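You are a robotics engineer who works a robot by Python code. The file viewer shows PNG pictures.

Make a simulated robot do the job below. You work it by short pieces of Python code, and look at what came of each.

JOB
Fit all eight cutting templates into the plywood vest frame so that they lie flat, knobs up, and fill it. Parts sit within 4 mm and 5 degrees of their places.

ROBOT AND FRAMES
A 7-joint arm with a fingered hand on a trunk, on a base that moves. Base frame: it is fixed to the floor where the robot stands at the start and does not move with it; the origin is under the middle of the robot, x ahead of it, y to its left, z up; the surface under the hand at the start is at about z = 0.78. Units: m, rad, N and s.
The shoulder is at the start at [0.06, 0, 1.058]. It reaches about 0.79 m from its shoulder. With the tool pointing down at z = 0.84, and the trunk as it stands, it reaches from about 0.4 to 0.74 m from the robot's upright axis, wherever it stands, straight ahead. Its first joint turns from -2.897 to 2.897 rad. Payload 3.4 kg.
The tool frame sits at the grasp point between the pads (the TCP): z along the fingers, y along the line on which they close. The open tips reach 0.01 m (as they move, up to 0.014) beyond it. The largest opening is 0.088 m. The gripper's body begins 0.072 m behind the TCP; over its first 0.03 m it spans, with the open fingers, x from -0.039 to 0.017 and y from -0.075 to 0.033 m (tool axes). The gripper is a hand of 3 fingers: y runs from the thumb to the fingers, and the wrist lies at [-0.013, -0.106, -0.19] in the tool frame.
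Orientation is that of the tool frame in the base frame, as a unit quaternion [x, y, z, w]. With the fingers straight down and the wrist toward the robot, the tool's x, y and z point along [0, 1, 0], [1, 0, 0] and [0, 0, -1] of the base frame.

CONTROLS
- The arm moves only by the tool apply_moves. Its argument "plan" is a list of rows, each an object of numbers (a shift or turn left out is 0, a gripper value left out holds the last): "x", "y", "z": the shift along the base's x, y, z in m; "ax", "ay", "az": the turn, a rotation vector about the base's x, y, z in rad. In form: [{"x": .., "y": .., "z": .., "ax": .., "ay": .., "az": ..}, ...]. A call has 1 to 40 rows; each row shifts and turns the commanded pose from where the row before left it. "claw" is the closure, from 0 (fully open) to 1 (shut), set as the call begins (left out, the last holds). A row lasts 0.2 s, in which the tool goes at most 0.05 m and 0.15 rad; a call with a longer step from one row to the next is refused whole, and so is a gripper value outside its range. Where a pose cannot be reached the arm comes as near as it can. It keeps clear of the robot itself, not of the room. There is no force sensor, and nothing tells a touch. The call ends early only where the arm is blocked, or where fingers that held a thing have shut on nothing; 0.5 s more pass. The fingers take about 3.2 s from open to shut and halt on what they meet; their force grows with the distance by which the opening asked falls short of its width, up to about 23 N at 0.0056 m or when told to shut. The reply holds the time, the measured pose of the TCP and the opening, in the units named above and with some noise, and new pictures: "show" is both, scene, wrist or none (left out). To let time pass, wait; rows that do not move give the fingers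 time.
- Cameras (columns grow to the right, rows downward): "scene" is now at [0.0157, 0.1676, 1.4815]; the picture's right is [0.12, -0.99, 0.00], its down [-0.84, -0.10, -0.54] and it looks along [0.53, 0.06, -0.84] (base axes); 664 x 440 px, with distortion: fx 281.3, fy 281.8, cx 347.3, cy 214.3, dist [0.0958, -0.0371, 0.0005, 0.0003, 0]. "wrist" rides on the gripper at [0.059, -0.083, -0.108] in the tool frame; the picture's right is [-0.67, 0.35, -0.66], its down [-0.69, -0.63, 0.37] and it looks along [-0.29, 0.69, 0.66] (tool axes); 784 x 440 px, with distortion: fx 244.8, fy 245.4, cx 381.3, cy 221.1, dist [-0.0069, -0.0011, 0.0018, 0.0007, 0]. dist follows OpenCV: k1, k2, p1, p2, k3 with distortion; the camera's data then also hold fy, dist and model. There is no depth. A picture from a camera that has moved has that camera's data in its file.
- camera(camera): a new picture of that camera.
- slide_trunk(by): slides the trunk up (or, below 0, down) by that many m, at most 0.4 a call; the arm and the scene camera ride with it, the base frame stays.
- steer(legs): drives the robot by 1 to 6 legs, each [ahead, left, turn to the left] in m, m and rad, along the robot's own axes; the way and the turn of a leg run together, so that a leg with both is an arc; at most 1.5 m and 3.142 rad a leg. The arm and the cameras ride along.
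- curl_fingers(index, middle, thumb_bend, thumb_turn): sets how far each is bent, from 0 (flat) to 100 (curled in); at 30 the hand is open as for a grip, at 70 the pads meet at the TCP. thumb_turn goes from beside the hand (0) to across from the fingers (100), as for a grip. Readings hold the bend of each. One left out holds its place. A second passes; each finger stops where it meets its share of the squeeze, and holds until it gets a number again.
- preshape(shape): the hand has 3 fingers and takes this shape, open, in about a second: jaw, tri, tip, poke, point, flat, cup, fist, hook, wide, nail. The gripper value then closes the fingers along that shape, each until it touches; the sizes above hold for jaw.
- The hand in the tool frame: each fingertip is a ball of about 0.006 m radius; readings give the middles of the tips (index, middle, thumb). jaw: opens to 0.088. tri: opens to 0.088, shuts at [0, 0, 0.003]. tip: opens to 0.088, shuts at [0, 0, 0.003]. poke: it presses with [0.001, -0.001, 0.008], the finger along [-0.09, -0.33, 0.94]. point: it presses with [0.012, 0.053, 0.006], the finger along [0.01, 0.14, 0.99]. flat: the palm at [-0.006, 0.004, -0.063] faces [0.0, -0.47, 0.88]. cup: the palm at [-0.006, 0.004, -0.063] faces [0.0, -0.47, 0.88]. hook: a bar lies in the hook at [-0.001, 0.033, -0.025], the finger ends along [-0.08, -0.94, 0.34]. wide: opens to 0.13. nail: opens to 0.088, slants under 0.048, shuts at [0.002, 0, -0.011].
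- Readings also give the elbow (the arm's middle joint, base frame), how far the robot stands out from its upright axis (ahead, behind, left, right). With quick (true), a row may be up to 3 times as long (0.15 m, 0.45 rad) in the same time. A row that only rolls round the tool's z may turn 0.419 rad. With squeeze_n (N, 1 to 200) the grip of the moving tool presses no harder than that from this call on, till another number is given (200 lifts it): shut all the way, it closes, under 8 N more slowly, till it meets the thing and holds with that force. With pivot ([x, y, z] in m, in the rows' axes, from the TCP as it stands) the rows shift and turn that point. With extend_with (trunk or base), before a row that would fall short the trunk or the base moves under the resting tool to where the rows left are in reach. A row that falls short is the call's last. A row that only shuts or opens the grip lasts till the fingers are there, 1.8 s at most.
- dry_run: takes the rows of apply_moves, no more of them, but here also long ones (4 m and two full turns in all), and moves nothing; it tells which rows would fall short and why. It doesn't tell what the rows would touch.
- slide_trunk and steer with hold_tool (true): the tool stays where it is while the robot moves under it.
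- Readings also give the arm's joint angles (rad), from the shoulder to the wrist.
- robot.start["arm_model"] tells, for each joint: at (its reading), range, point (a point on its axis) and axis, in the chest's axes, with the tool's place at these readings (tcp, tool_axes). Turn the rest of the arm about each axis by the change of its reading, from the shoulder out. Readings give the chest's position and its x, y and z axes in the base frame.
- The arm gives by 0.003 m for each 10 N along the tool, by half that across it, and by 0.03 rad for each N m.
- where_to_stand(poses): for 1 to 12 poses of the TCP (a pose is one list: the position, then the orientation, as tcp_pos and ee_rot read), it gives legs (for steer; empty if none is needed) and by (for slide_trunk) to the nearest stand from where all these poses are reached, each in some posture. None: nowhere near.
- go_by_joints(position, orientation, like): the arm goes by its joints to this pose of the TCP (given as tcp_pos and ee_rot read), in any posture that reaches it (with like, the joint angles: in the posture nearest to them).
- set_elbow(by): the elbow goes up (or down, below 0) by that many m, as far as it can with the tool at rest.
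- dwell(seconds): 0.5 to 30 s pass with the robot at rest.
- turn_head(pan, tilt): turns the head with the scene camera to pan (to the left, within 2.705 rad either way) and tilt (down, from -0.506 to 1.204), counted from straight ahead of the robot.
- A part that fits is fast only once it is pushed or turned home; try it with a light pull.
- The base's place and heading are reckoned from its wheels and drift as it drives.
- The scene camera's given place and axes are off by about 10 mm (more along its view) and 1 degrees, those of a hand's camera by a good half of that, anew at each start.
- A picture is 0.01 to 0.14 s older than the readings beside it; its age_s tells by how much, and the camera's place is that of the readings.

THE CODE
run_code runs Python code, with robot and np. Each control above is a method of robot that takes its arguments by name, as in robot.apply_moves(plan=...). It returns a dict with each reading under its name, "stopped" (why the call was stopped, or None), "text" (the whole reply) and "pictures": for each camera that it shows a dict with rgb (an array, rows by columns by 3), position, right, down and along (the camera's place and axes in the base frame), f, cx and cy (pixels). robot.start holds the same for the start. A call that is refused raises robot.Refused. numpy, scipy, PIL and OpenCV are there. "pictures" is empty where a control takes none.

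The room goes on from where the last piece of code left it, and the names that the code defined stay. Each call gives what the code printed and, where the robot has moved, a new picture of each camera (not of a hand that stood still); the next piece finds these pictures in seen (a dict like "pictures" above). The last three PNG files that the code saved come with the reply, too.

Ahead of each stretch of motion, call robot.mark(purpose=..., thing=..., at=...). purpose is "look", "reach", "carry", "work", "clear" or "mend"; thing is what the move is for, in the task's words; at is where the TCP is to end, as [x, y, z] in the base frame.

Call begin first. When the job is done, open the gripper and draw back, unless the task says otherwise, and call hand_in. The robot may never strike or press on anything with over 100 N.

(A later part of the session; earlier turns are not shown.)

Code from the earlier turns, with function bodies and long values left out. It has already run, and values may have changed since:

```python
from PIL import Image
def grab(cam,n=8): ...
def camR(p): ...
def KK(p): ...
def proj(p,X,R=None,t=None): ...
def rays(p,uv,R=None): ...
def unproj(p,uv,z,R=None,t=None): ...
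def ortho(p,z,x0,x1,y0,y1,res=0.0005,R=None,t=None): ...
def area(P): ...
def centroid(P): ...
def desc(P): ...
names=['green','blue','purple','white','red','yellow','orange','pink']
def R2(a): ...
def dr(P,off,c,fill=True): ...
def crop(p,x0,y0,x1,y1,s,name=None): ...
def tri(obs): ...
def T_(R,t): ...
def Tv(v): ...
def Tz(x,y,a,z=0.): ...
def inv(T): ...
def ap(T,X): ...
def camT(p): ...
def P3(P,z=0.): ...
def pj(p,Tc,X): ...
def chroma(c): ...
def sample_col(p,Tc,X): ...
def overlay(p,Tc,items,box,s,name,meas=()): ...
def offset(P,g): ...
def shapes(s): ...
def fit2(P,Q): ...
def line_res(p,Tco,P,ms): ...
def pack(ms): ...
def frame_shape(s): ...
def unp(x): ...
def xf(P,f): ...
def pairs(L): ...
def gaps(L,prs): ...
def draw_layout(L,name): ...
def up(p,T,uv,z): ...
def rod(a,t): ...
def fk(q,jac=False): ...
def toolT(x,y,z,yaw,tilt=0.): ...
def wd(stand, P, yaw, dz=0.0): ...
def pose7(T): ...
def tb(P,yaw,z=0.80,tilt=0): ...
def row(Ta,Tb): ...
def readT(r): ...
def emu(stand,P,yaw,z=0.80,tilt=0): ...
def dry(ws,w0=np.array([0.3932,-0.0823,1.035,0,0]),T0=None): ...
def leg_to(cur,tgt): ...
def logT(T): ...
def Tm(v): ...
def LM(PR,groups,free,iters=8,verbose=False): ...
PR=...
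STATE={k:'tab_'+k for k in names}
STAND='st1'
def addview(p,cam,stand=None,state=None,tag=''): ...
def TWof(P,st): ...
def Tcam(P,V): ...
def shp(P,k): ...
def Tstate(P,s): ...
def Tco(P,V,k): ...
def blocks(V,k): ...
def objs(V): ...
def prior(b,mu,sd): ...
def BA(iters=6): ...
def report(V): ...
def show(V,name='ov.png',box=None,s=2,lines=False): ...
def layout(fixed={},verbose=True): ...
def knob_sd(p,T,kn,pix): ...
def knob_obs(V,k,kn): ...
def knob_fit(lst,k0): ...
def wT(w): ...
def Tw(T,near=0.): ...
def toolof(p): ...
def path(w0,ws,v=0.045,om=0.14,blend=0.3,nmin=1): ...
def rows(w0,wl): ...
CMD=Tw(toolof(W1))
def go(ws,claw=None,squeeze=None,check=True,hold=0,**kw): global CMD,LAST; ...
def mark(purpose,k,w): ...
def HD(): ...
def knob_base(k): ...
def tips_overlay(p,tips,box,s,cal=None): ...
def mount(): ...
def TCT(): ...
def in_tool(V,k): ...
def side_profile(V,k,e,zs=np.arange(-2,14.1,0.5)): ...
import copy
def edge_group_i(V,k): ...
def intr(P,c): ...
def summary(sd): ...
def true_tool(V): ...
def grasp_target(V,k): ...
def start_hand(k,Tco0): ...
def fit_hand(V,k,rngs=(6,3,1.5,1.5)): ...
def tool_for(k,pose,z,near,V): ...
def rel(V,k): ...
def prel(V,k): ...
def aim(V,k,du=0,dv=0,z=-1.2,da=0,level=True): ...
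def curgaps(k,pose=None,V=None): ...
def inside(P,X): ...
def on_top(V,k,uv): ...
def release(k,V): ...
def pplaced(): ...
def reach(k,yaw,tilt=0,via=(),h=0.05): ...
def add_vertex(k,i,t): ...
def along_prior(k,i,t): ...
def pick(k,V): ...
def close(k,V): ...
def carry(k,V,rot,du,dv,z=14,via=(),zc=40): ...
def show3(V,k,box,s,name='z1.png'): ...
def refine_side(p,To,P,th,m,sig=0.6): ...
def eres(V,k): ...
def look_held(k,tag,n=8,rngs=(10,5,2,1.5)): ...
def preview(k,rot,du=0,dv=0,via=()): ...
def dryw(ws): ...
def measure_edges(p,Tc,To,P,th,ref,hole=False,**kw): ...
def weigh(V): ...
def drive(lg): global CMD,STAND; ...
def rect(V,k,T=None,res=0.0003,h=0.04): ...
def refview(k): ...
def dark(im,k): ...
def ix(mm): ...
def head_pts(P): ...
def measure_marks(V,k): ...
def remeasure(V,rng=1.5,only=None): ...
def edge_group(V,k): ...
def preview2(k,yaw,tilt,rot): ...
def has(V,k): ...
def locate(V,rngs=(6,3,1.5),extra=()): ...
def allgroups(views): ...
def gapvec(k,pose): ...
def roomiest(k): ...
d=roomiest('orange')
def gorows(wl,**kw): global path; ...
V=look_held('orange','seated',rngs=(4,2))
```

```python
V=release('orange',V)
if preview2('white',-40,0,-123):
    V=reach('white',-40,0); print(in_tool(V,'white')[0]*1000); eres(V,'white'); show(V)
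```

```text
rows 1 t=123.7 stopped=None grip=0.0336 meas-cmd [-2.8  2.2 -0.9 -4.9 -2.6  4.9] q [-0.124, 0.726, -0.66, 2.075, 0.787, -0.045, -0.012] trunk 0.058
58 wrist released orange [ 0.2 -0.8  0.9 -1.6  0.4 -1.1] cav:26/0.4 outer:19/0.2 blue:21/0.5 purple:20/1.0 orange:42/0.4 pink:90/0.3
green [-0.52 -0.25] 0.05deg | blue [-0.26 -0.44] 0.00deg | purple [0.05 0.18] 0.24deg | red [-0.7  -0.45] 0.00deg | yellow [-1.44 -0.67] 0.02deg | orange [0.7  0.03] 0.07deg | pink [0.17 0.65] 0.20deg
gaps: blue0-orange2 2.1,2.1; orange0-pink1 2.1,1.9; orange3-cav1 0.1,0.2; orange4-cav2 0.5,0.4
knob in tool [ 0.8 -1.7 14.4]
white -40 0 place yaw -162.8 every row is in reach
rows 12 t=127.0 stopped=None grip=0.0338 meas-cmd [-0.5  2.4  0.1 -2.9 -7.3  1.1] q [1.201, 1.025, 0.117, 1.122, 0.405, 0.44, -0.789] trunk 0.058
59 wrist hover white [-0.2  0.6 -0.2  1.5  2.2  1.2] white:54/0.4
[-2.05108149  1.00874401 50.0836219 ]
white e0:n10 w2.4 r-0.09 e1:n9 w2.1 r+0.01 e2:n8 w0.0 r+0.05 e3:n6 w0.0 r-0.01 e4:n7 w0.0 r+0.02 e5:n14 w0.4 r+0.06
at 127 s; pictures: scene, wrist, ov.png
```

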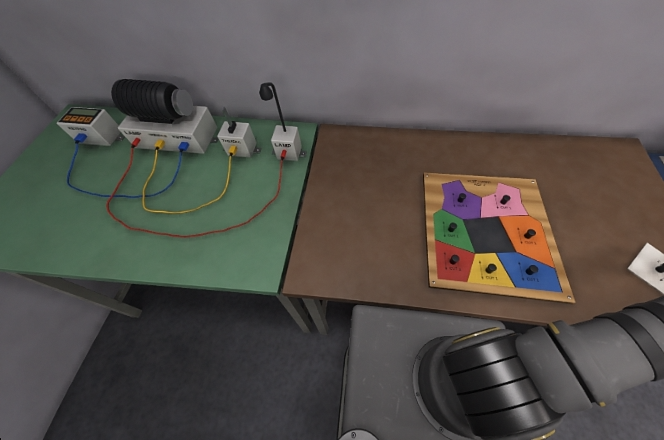

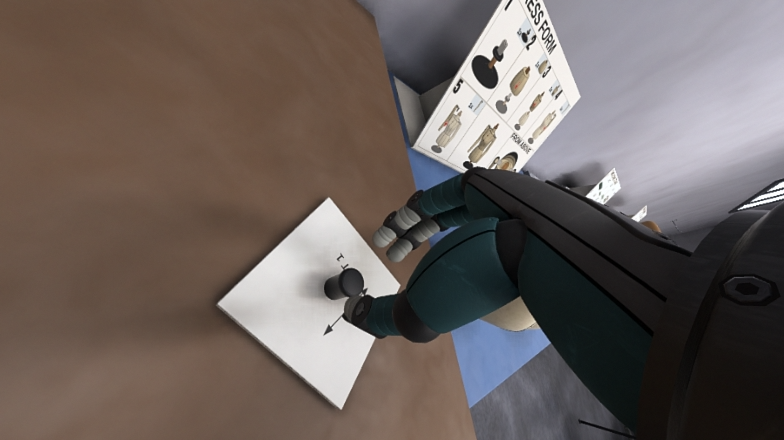

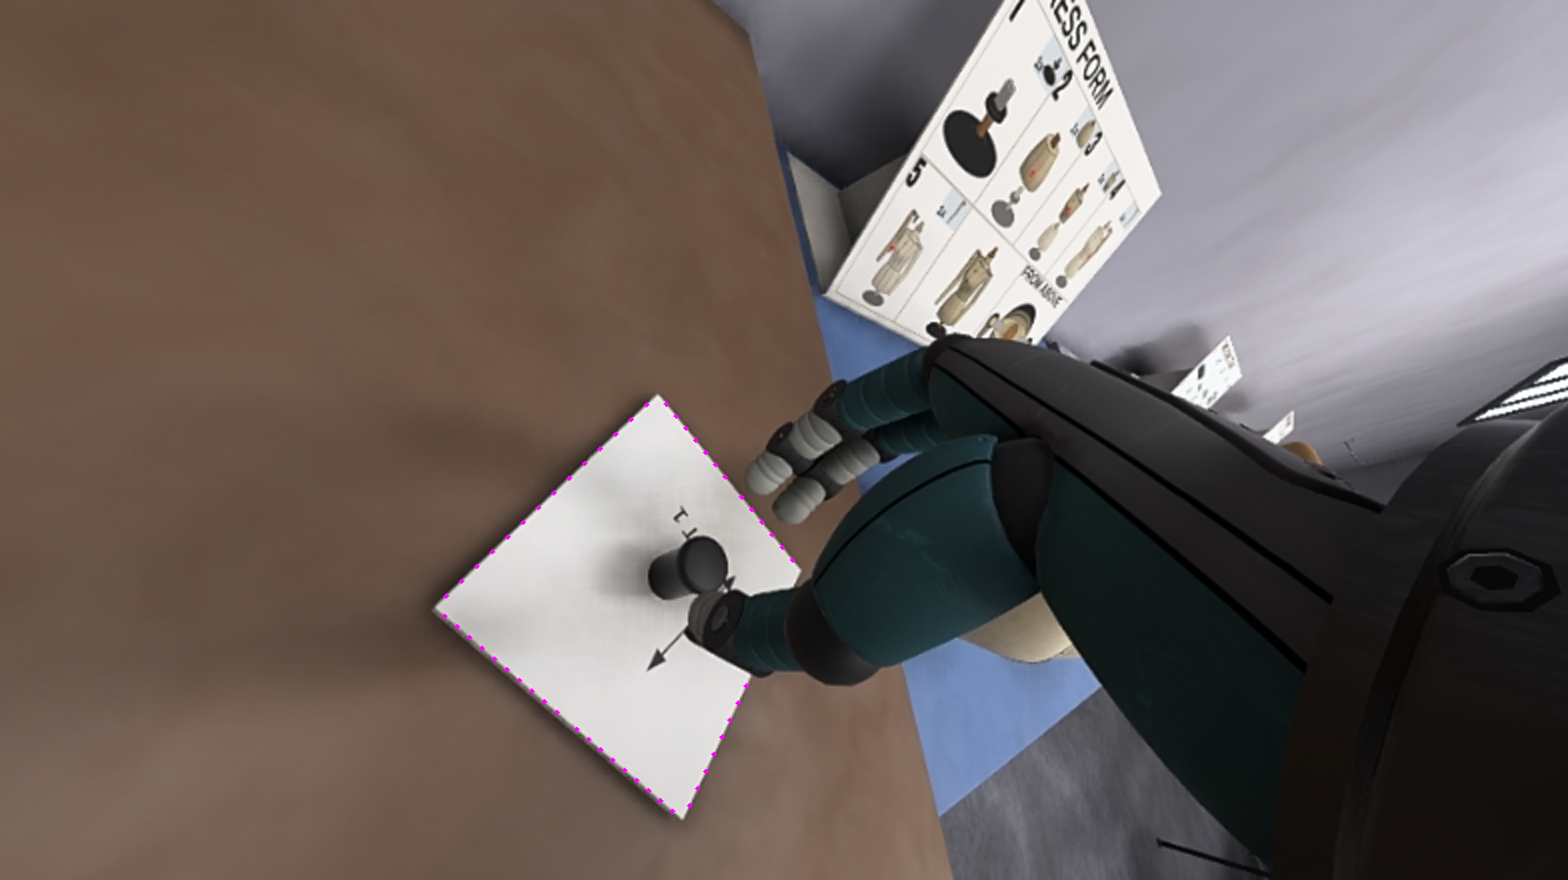

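```python
Vs=addview(grab('scene',3),'scene',tag='seven'); locate(Vs,(3,1.5)); report(Vs)
GP=np.array([-0.0012,-0.0003,0.015])
V=pick('white',V)
if STATE['white'].startswith('hand'):
    cost,sd=BA(3); GOAL,L,PRS=layout(); pplaced(); d=roomiest('white')
    V=carry('white',V,-123,d[0]+1,d[1]+1.5,z=16,zc=43); print(LAST['fingertips']); show(V)
```

```text
60 scene seven [-0.1 -0.5  0.2 -1.1  0.1  0.4] cav:34/0.1 outer:56/0.2 green:17/0.1 blue:17/0.1 purple:14/0.1 white:12/0.3 red:15/0.1 yellow:20/0.0 orange:15/0.1 pink:17/0.1
knob in tool [-2.1  1.  50.1]
rows 4 t=128.1 stopped=None grip=0.0338 meas-cmd [-1.6  2.1  0.4 -2.2 -5.8  1.7] q [1.215, 1.115, 0.14, 1.08, 0.408, 0.396, -0.826] trunk 0.058
at [-0.2  0.  14.9]
rows 1 t=130.1 stopped=None grip=0.0057 meas-cmd [-1.6  2.2  0.3 -2.5 -5.4  1.2] q [1.216, 1.115, 0.141, 1.082, 0.41, 0.394, -0.826] trunk 0.058
[[0.0051, 0.0085, 0.0041], [-0.0085, 0.0073, 0.0029], [0.0003, -0.013, 0.0033]]
in hand: knob [-0.9  -0.83 14.74] normal(mrad) [-9.  3.] yaw 17.14 sd [0.  0.  0.1 1.6 1.4 0.5] n 53
62 wrist closed white [0. 0. 0. 0. 0. 0.] white:53/0.5
gap piece, frame [1.35 0.87] rms 0.23
green0-cav14 0.8,0.8; green1-red0 1.4,1.3; green2-white2 1.3,1.4; green3-purple5 1.2,1.3; green4-cav13 1.0,1.0; blue0-orange2 1.2,1.3; blue1-white4 1.3,1.4; blue2-yellow1 1.3,1.3; blue3-cav0 0.8,0.8; blue4-cav1 0.9,0.8; purple0-cav8 1.2,0.9; purple1-cav9 0.9,1.0; purple2-cav10 0.5,0.3; purple3-cav11 1.3,0.2; purple4-cav12 1.8,1.5; purple6-white1 1.4,1.3; purple7-pink7 1.7,1.5; white0-pink0 1.3,1.4; white3-yellow2 1.1,1.6; white5-orange1 1.5,1.3; red1-cav14 0.9,0.7; red2-cav0 0.6,1.1; red3-yellow3 1.4,1.2; yellow0-cav0 0.9,0.8; orange0-pink1 1.3,1.3; orange3-cav1 0.8,0.8; orange4-cav2 0.9,0.8; pink2-cav3 1.0,0.9; pink3-cav4 0.9,0.6; pink4-cav5 1.0,0.9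; pink5-cav6 0.9,0.4; pink6-cav7 0.7,0.7
green [-0.5  -0.22] 0.02deg | blue [-0.3  -0.44] 0.09deg | purple [0.03 0.17] 0.29deg | red [-0.69 -0.44] 0.00deg | yellow [-1.49 -0.69] 0.06deg | orange [0.62 0.04] 0.05deg | pink [0.14 0.68] 0.15deg
roomiest [ 0.07 -0.01  0.07]
gaps: green2-white2 2.0,2.0; blue1-white4 1.7,1.9; purple6-white1 1.6,1.7; white0-pink0 1.8,1.9; white3-yellow2 1.5,2.0; white5-orange1 2.0,1.8
place yaw -163.7
rows 22 t=135.8 stopped=None grip=0.0057 meas-cmd [-1.2  1.4 -0.6 -5.1 -2.4  1.8] q [-0.482, 1.339, -1.189, 1.445, 0.702, 1.548, 2.1] trunk 0.058
in hand: knob [-0.32 -0.1  14.71] normal(mrad) [-20.   6.] yaw 20.54 sd [0.  0.  0.1 1.6 1.6 0.6] n 53
63 wrist over place white [-0.1 -0.2  0.3  0.3  0.2 -0.9] white:53/0.3 cav:32/0.2 outer:35/0.2 green:6/0.3 blue:2/0.5 purple:15/1.3 red:6/0.3 yellow:6/0.0 orange:51/0.4 pink:48/0.9
white e0:n13 w3.8 r-0.01 e1:n11 w3.5 r-0.01 e2:n9 w0.0 r+0.04 e4:n6 w0.0 r-0.03 e5:n14 w0.2 r+0.02
white du,dv [0.25 0.07] z 15.36 yaw(deg) -4.02 tilt [ -6. -10.] corner z [16.2 15.8 15.4 14.6 14.9 15.3]
gaps: green2-white2 -1.4,5.7; blue1-white4 -2.0,1.6; purple6-white1 -2.0,1.3; white0-pink0 5.2,1.9; white3-yellow2 5.0,2.0; white5-orange1 5.8,-1.9
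[[0.0063, 0.008, 0.0038], [-0.0091, 0.0083, 0.0034], [0.0011, -0.0122, 0.0028]]
at 136 s; pictures: scene, wrist, ov.png
```

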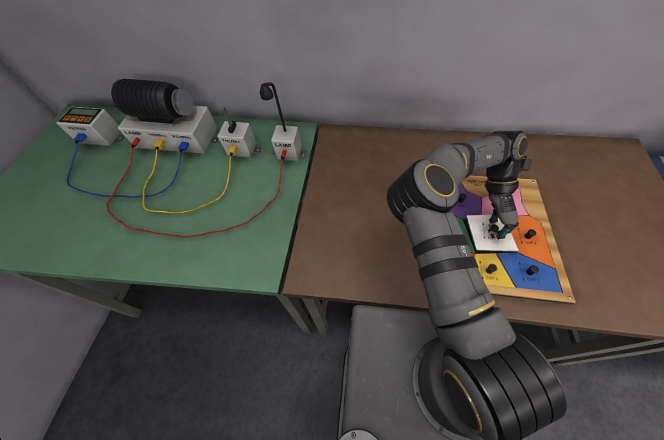

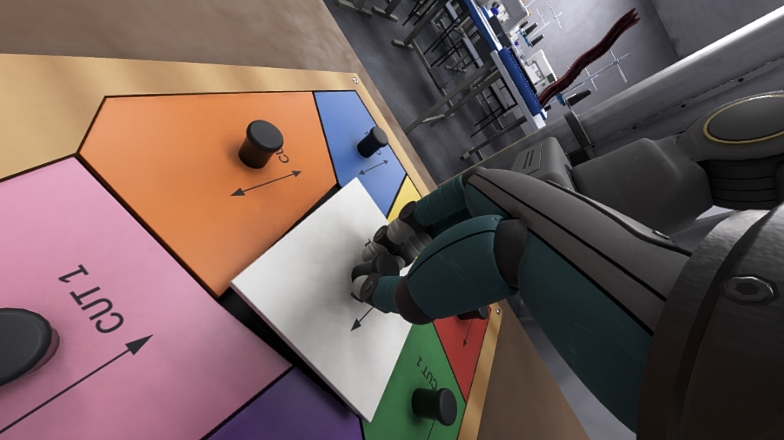

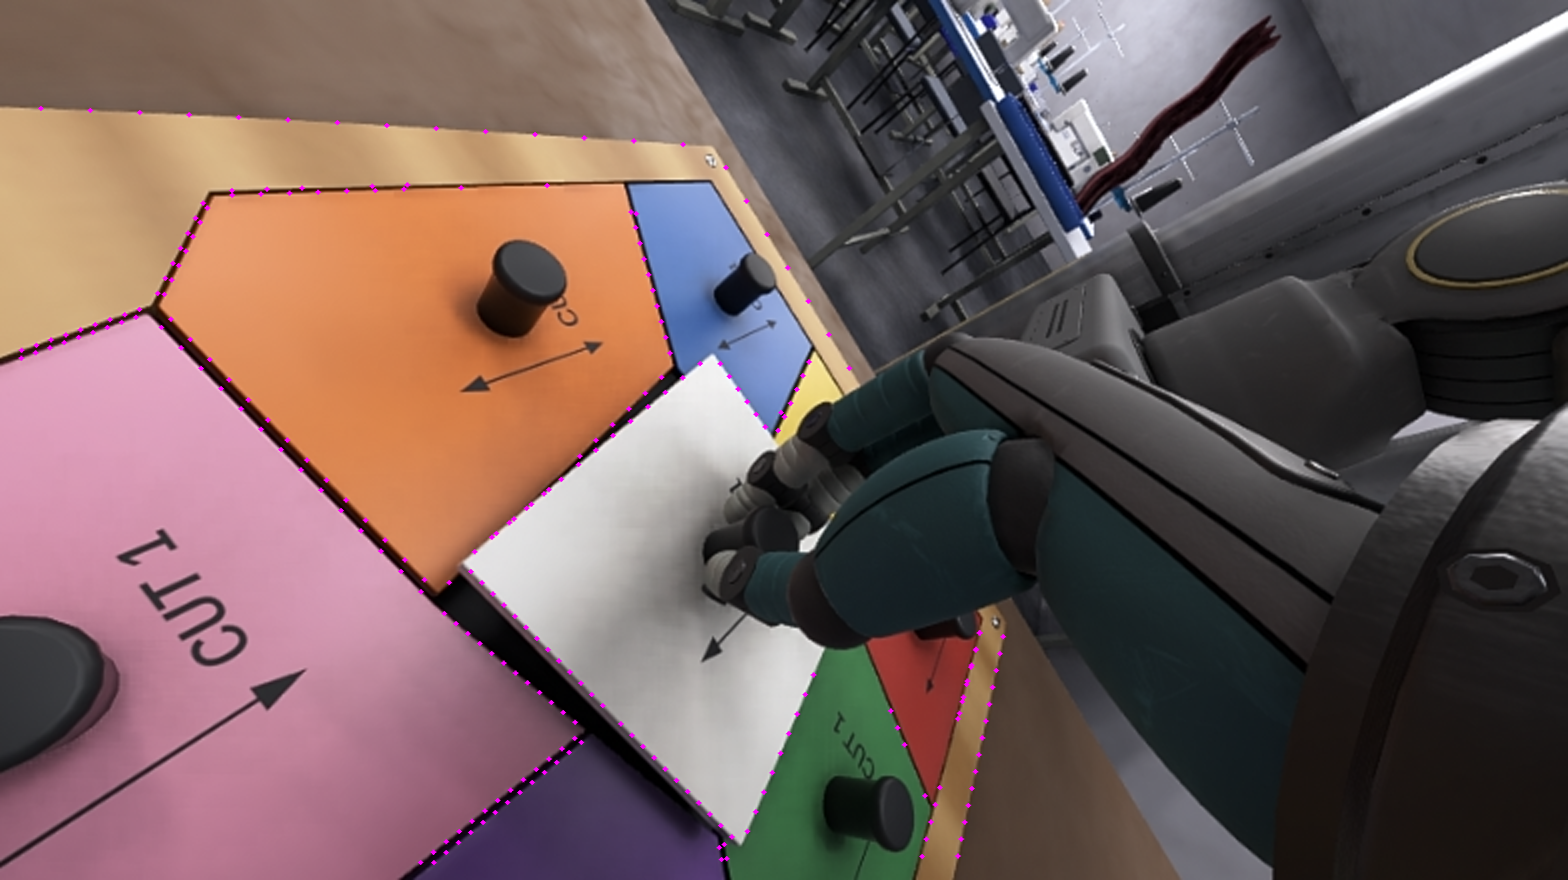

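```python
r=go([aim(V,'white',d[0],d[1],10,d[2]),aim(V,'white',d[0],d[1],6.3,d[2])],v=[0.003,0.003],om=0.04)
V=look_held('white','over rim',rngs=(4,2)); prel(V,'white'); curgaps('white',V=V); print(LAST['fingertips'])
show3(V,'white',(190,140,500,440),3.5)
```

```text
rows 5 t=137.2 stopped=None grip=0.0055 meas-cmd [-0.8  1.8 -0.5 -4.5 -3.1  1.5] q [-0.499, 1.368, -1.194, 1.45, 0.712, 1.518, 2.04] trunk 0.058
in hand: knob [-0.23  0.   14.82] normal(mrad) [-14.  13.] yaw 19.1 sd [0.  0.  0.1 1.7 1.6 0.6] n 54
64 wrist over rim [-0.1 -0.2  0.2  0.1 -1.5 -1.3] white:54/0.2 cav:33/0.1 outer:34/0.4 green:1/0.6 blue:3/0.2 purple:25/1.8 red:8/0.4 yellow:1/0.0 orange:49/0.6 pink:50/0.8
white e0:n13 w3.8 r+0.00 e1:n11 w3.4 r-0.02 e2:n9 w0.0 r+0.03 e4:n7 w0.0 r-0.01 e5:n14 w0.3 r-0.00
white du,dv [0.14 0.68] z 6.26 yaw(deg) 1.58 tilt [ 9. -5.] corner z [6.3 6.6 7.  6.3 5.9 5.5]
gaps: green2-white2 3.4,0.8; blue1-white4 3.8,2.6; purple6-white1 2.2,1.0; white0-pink0 -0.1,1.2; white3-yellow2 1.0,2.8; white5-orange1 0.3,2.9
[[0.0063, 0.008, 0.0038], [-0.0091, 0.0083, 0.0034], [0.0011, -0.0122, 0.0028]]
at 137 s; pictures: scene, wrist, z1.png
```

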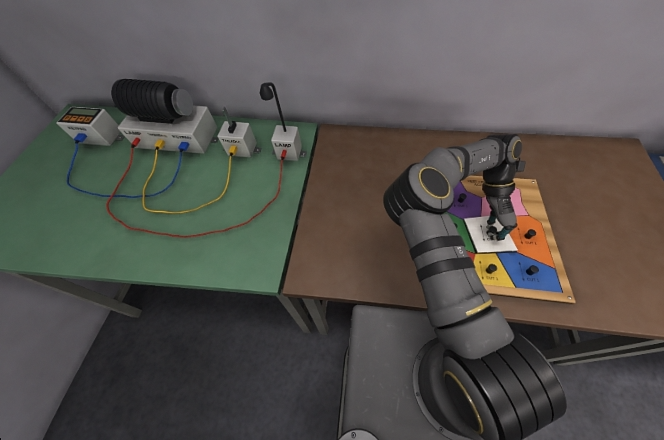

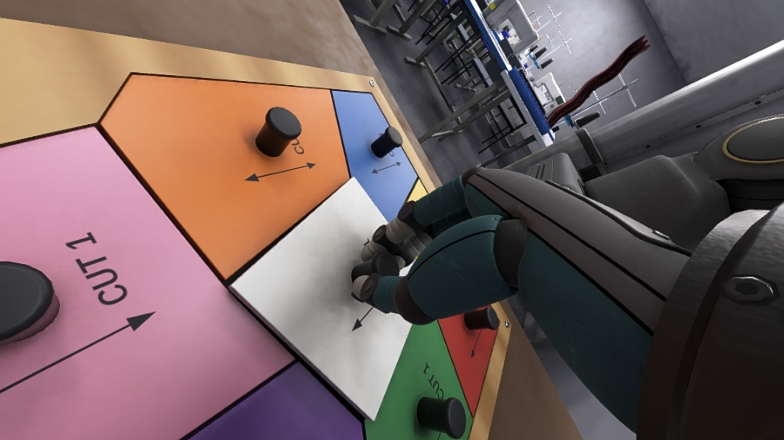

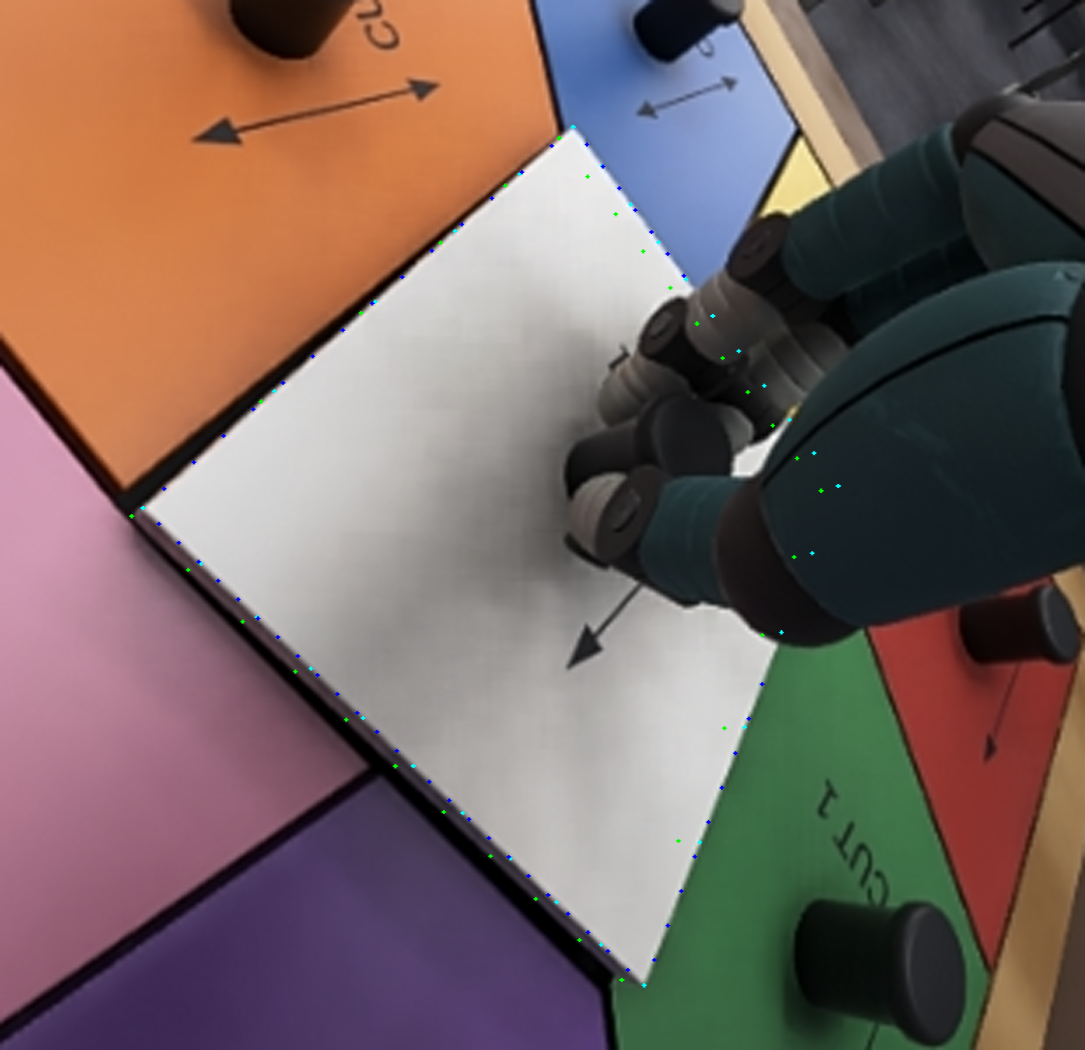

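```python
r=gorows([aim(V,'white',d[0],d[1],z,d[2]+0.1) for z in (5.8,3.6,1.2,-1.0)])
V=look_held('white','in recess',rngs=(4,2)); fit_hand(V,'white',(3,2)); prel(V,'white'); curgaps('white',V=V); print(LAST['fingertips'],LAST['bend'])
show3(V,'white',(190,140,500,440),3.5)
```

```text
rows 4 t=138.3 stopped=None grip=0.0055 meas-cmd [-2.3  2.3 -0.9 -4.3 -3.3  1.1] q [-0.49, 1.386, -1.183, 1.435, 0.719, 1.524, 2.073] trunk 0.058
in hand: knob [-0.28 -0.1  14.83] normal(mrad) [-15.  17.] yaw 19.04 sd [0.  0.1 0.1 2.5 2.  0.6] n 54
65 wrist in recess [-1.  -0.9 -1.   1.3 -0.6  1. ] white:54/0.1 cav:35/0.2 outer:35/0.3 green:11/0.4 blue:1/0.5 purple:25/0.7 red:8/0.4 orange:51/0.4 pink:50/0.9
white e0:n13 w3.8 r+0.01 e1:n11 w3.5 r-0.03 e2:n9 w0.0 r+0.05 e4:n7 w0.0 r-0.01 e5:n14 w0.3 r-0.01
in hand: knob [-0.27 -0.11 14.82] normal(mrad) [-16.  17.] yaw 19.03 sd [0.  0.1 0.1 2.8 2.4 0.8] n 54
white du,dv [ 0.3  -0.27] z -0.87 yaw(deg) 0.19 tilt [-3. -3.] corner z [-0.6 -0.7 -0.9 -1.2 -1.  -0.8]
gaps: green2-white2 2.2,2.0; blue1-white4 1.6,1.6; purple6-white1 2.0,2.0; white0-pink0 2.0,2.2; white3-yellow2 1.1,1.8; white5-orange1 1.7,1.8
[[0.0063, 0.008, 0.0038], [-0.0091, 0.0083, 0.0034], [0.0011, -0.0122, 0.0028]] [67.0, 68.0, 66.0, 100.0]
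at 138 s; pictures: scene, wrist, z1.png
```

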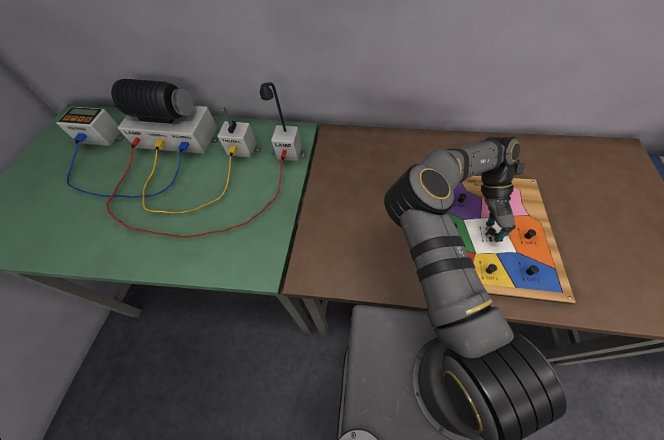

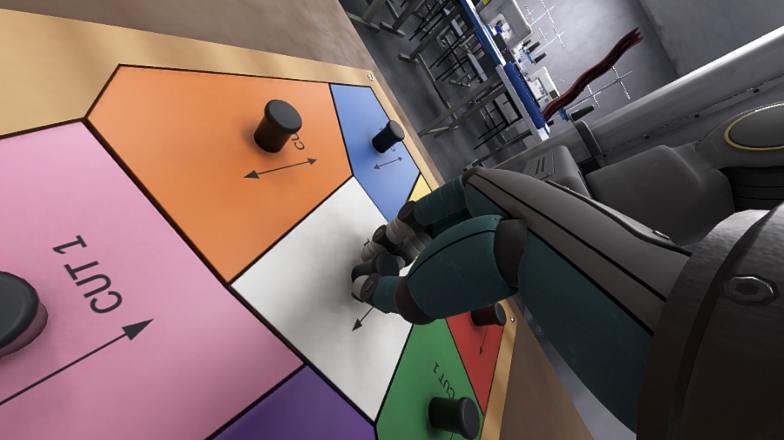

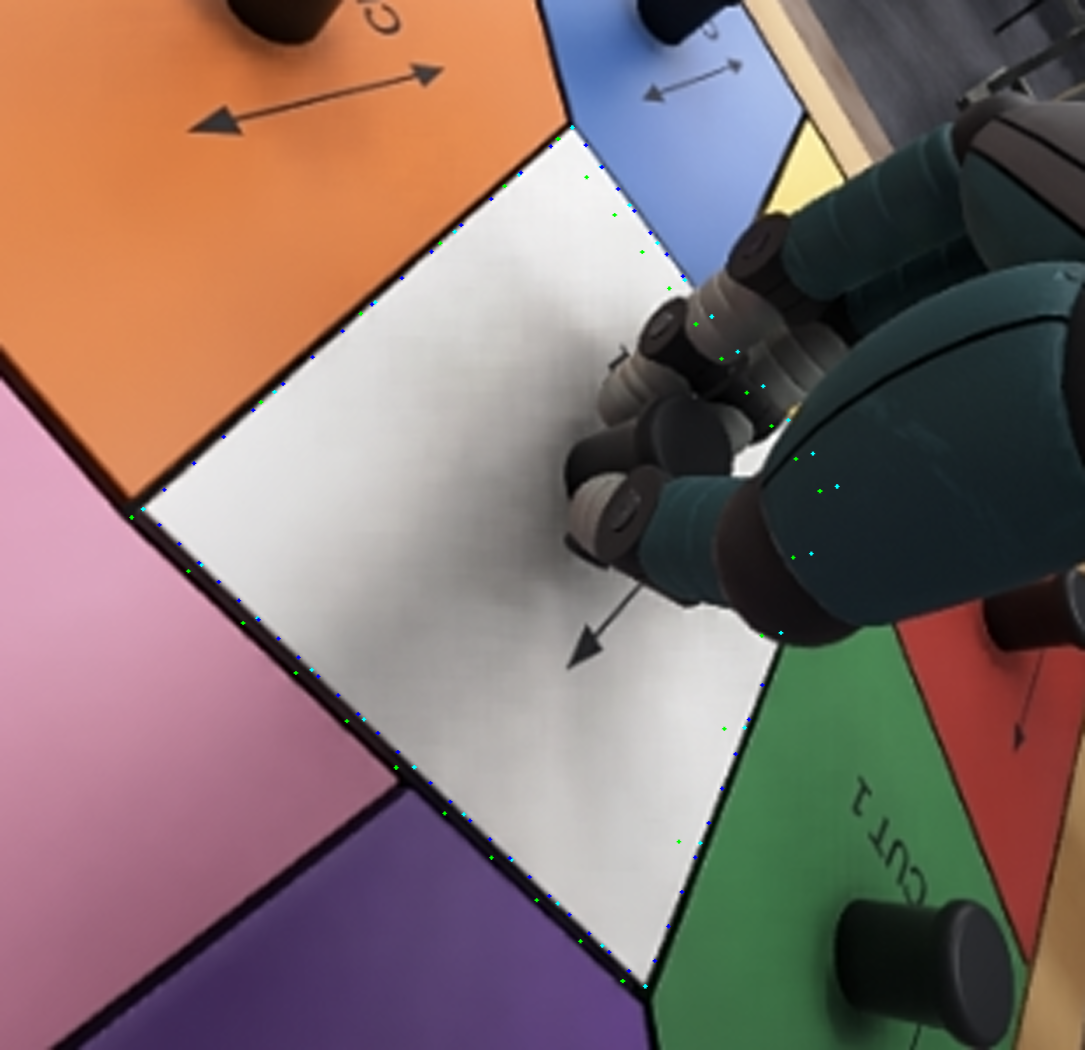

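```python
V=release('white',V)
a=CMD.copy(); a[2]+=0.06
w=np.r_[ap(TWof(PR,STAND),[-0.19,0.12,0.2]),CMD[3]+np.radians(15),0,0]
mark('clear','white',w)
go([a,w],v=[0.03,0.045],claw=0.0,blend=0.45)
V=addview(grab('wrist',8),'wrist',tag='final'); locate(V,(6,3,2)); report(V)
for k in names:
    s=STATE[k]; P=copy.deepcopy(PR)
    if has(V,k):
        LM(P,[edge_group(V,k),prior(s,PR[s],np.array([5,5,100]))],[s],10)
        print(k,(P[s][:2]-GOAL[k][:2]*1000).round(1),np.degrees(P[s][2]*1e-3-GOAL[k][2]).round(2))
T=Tz(0,0,-np.pi/2)@Tcam(PR,V)
Image.fromarray(ortho(V['p'],-0.0005,-0.04,0.36,-0.18,0.18,0.0004,T[:3,:3],T[:3,3])).save('final.png')
```

```text
rows 1 t=139.8 stopped=None grip=0.032 meas-cmd [-2.4  2.3 -0.7 -4.  -3.4  1.6] q [-0.49, 1.386, -1.183, 1.435, 0.719, 1.524, 2.072] trunk 0.058
66 wrist released white [-1.  -0.9 -1.   1.2 -0.9  0.9] cav:34/0.2 outer:34/0.3 green:7/0.6 blue:1/0.4 purple:25/0.7 white:53/0.2 orange:49/0.6 pink:50/0.9
green [-0.5  -0.22] 0.02deg | blue [-0.3  -0.44] 0.09deg | purple [0.03 0.17] 0.29deg | white [ 0.26 -0.28] 0.10deg | red [-0.69 -0.44] 0.00deg | yellow [-1.49 -0.69] 0.06deg | orange [0.62 0.04] 0.05deg | pink [0.14 0.68] 0.15deg
gaps: green2-white2 2.1,2.1; blue1-white4 1.5,1.6; purple6-white1 2.0,2.0; white0-pink0 2.1,2.2; white3-yellow2 1.2,1.7; white5-orange1 1.8,1.7
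knob in tool [-0.3 -0.1 15.4]
rows 9 t=142.2 stopped=None grip=0.0821 meas-cmd [-2.3  2.3 -0.  -1.3  2.1  4.1] q [-1.161, 1.026, -1.475, 1.58, 0.49, 1.845, 2.133] trunk 0.058
67 wrist final [-0.8 -0.6 -0.8 -0.6 -1.6 -0.1] cav:43/0.6 outer:42/0.2 green:29/0.3 blue:6/0.0 purple:27/0.1 white:41/0.1 red:26/0.1 yellow:14/0.1 orange:17/0.1 pink:36/0.1
green [-0.4 -0.2] 0.14
blue [-0.2 -0.4] 0.03
purple [ 1.5 -0.4] 0.23
white [ 0.  -0.1] 0.13
red [ 0.3 -1.1] 0.16
yellow [-1.4 -0.9] 0.14
orange [0.4 0.2] 0.43
pink [0.5 0.6] 0.19
at 147 s; pictures: scene, wrist, final.png
```

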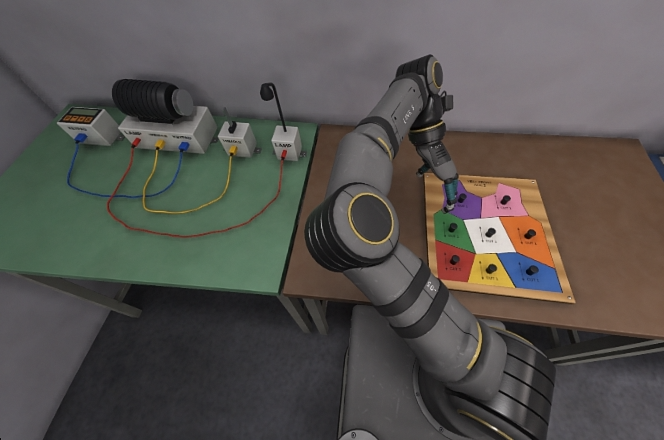

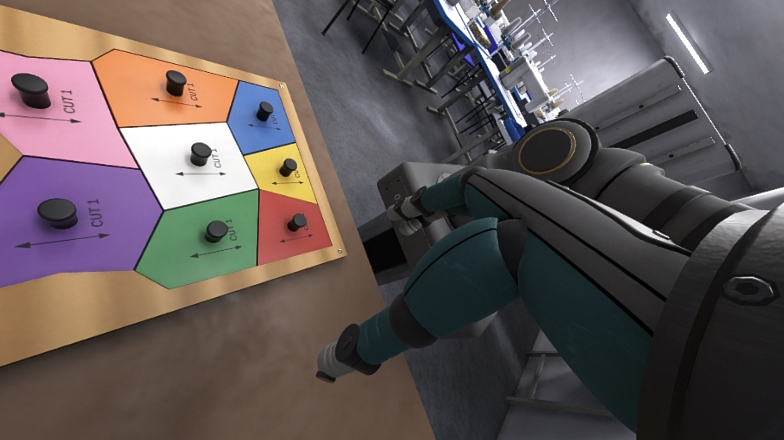

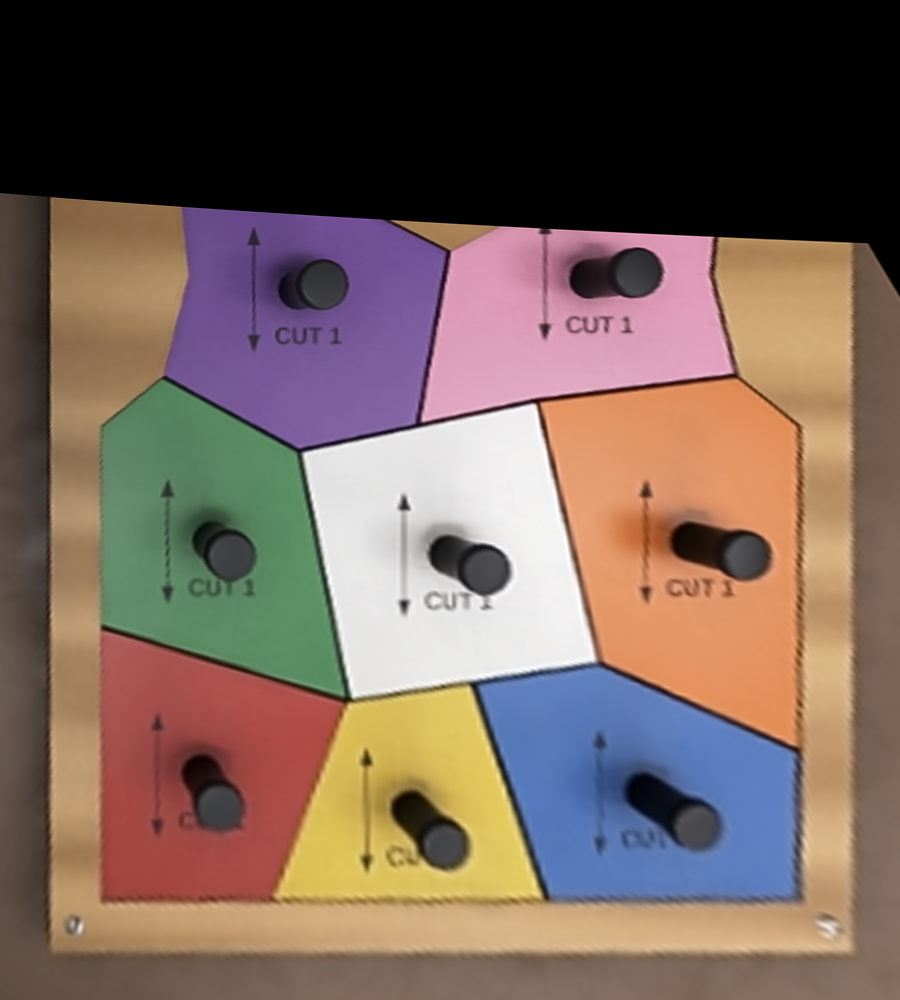

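Request:
hand_in()

```text
Handed in.
```

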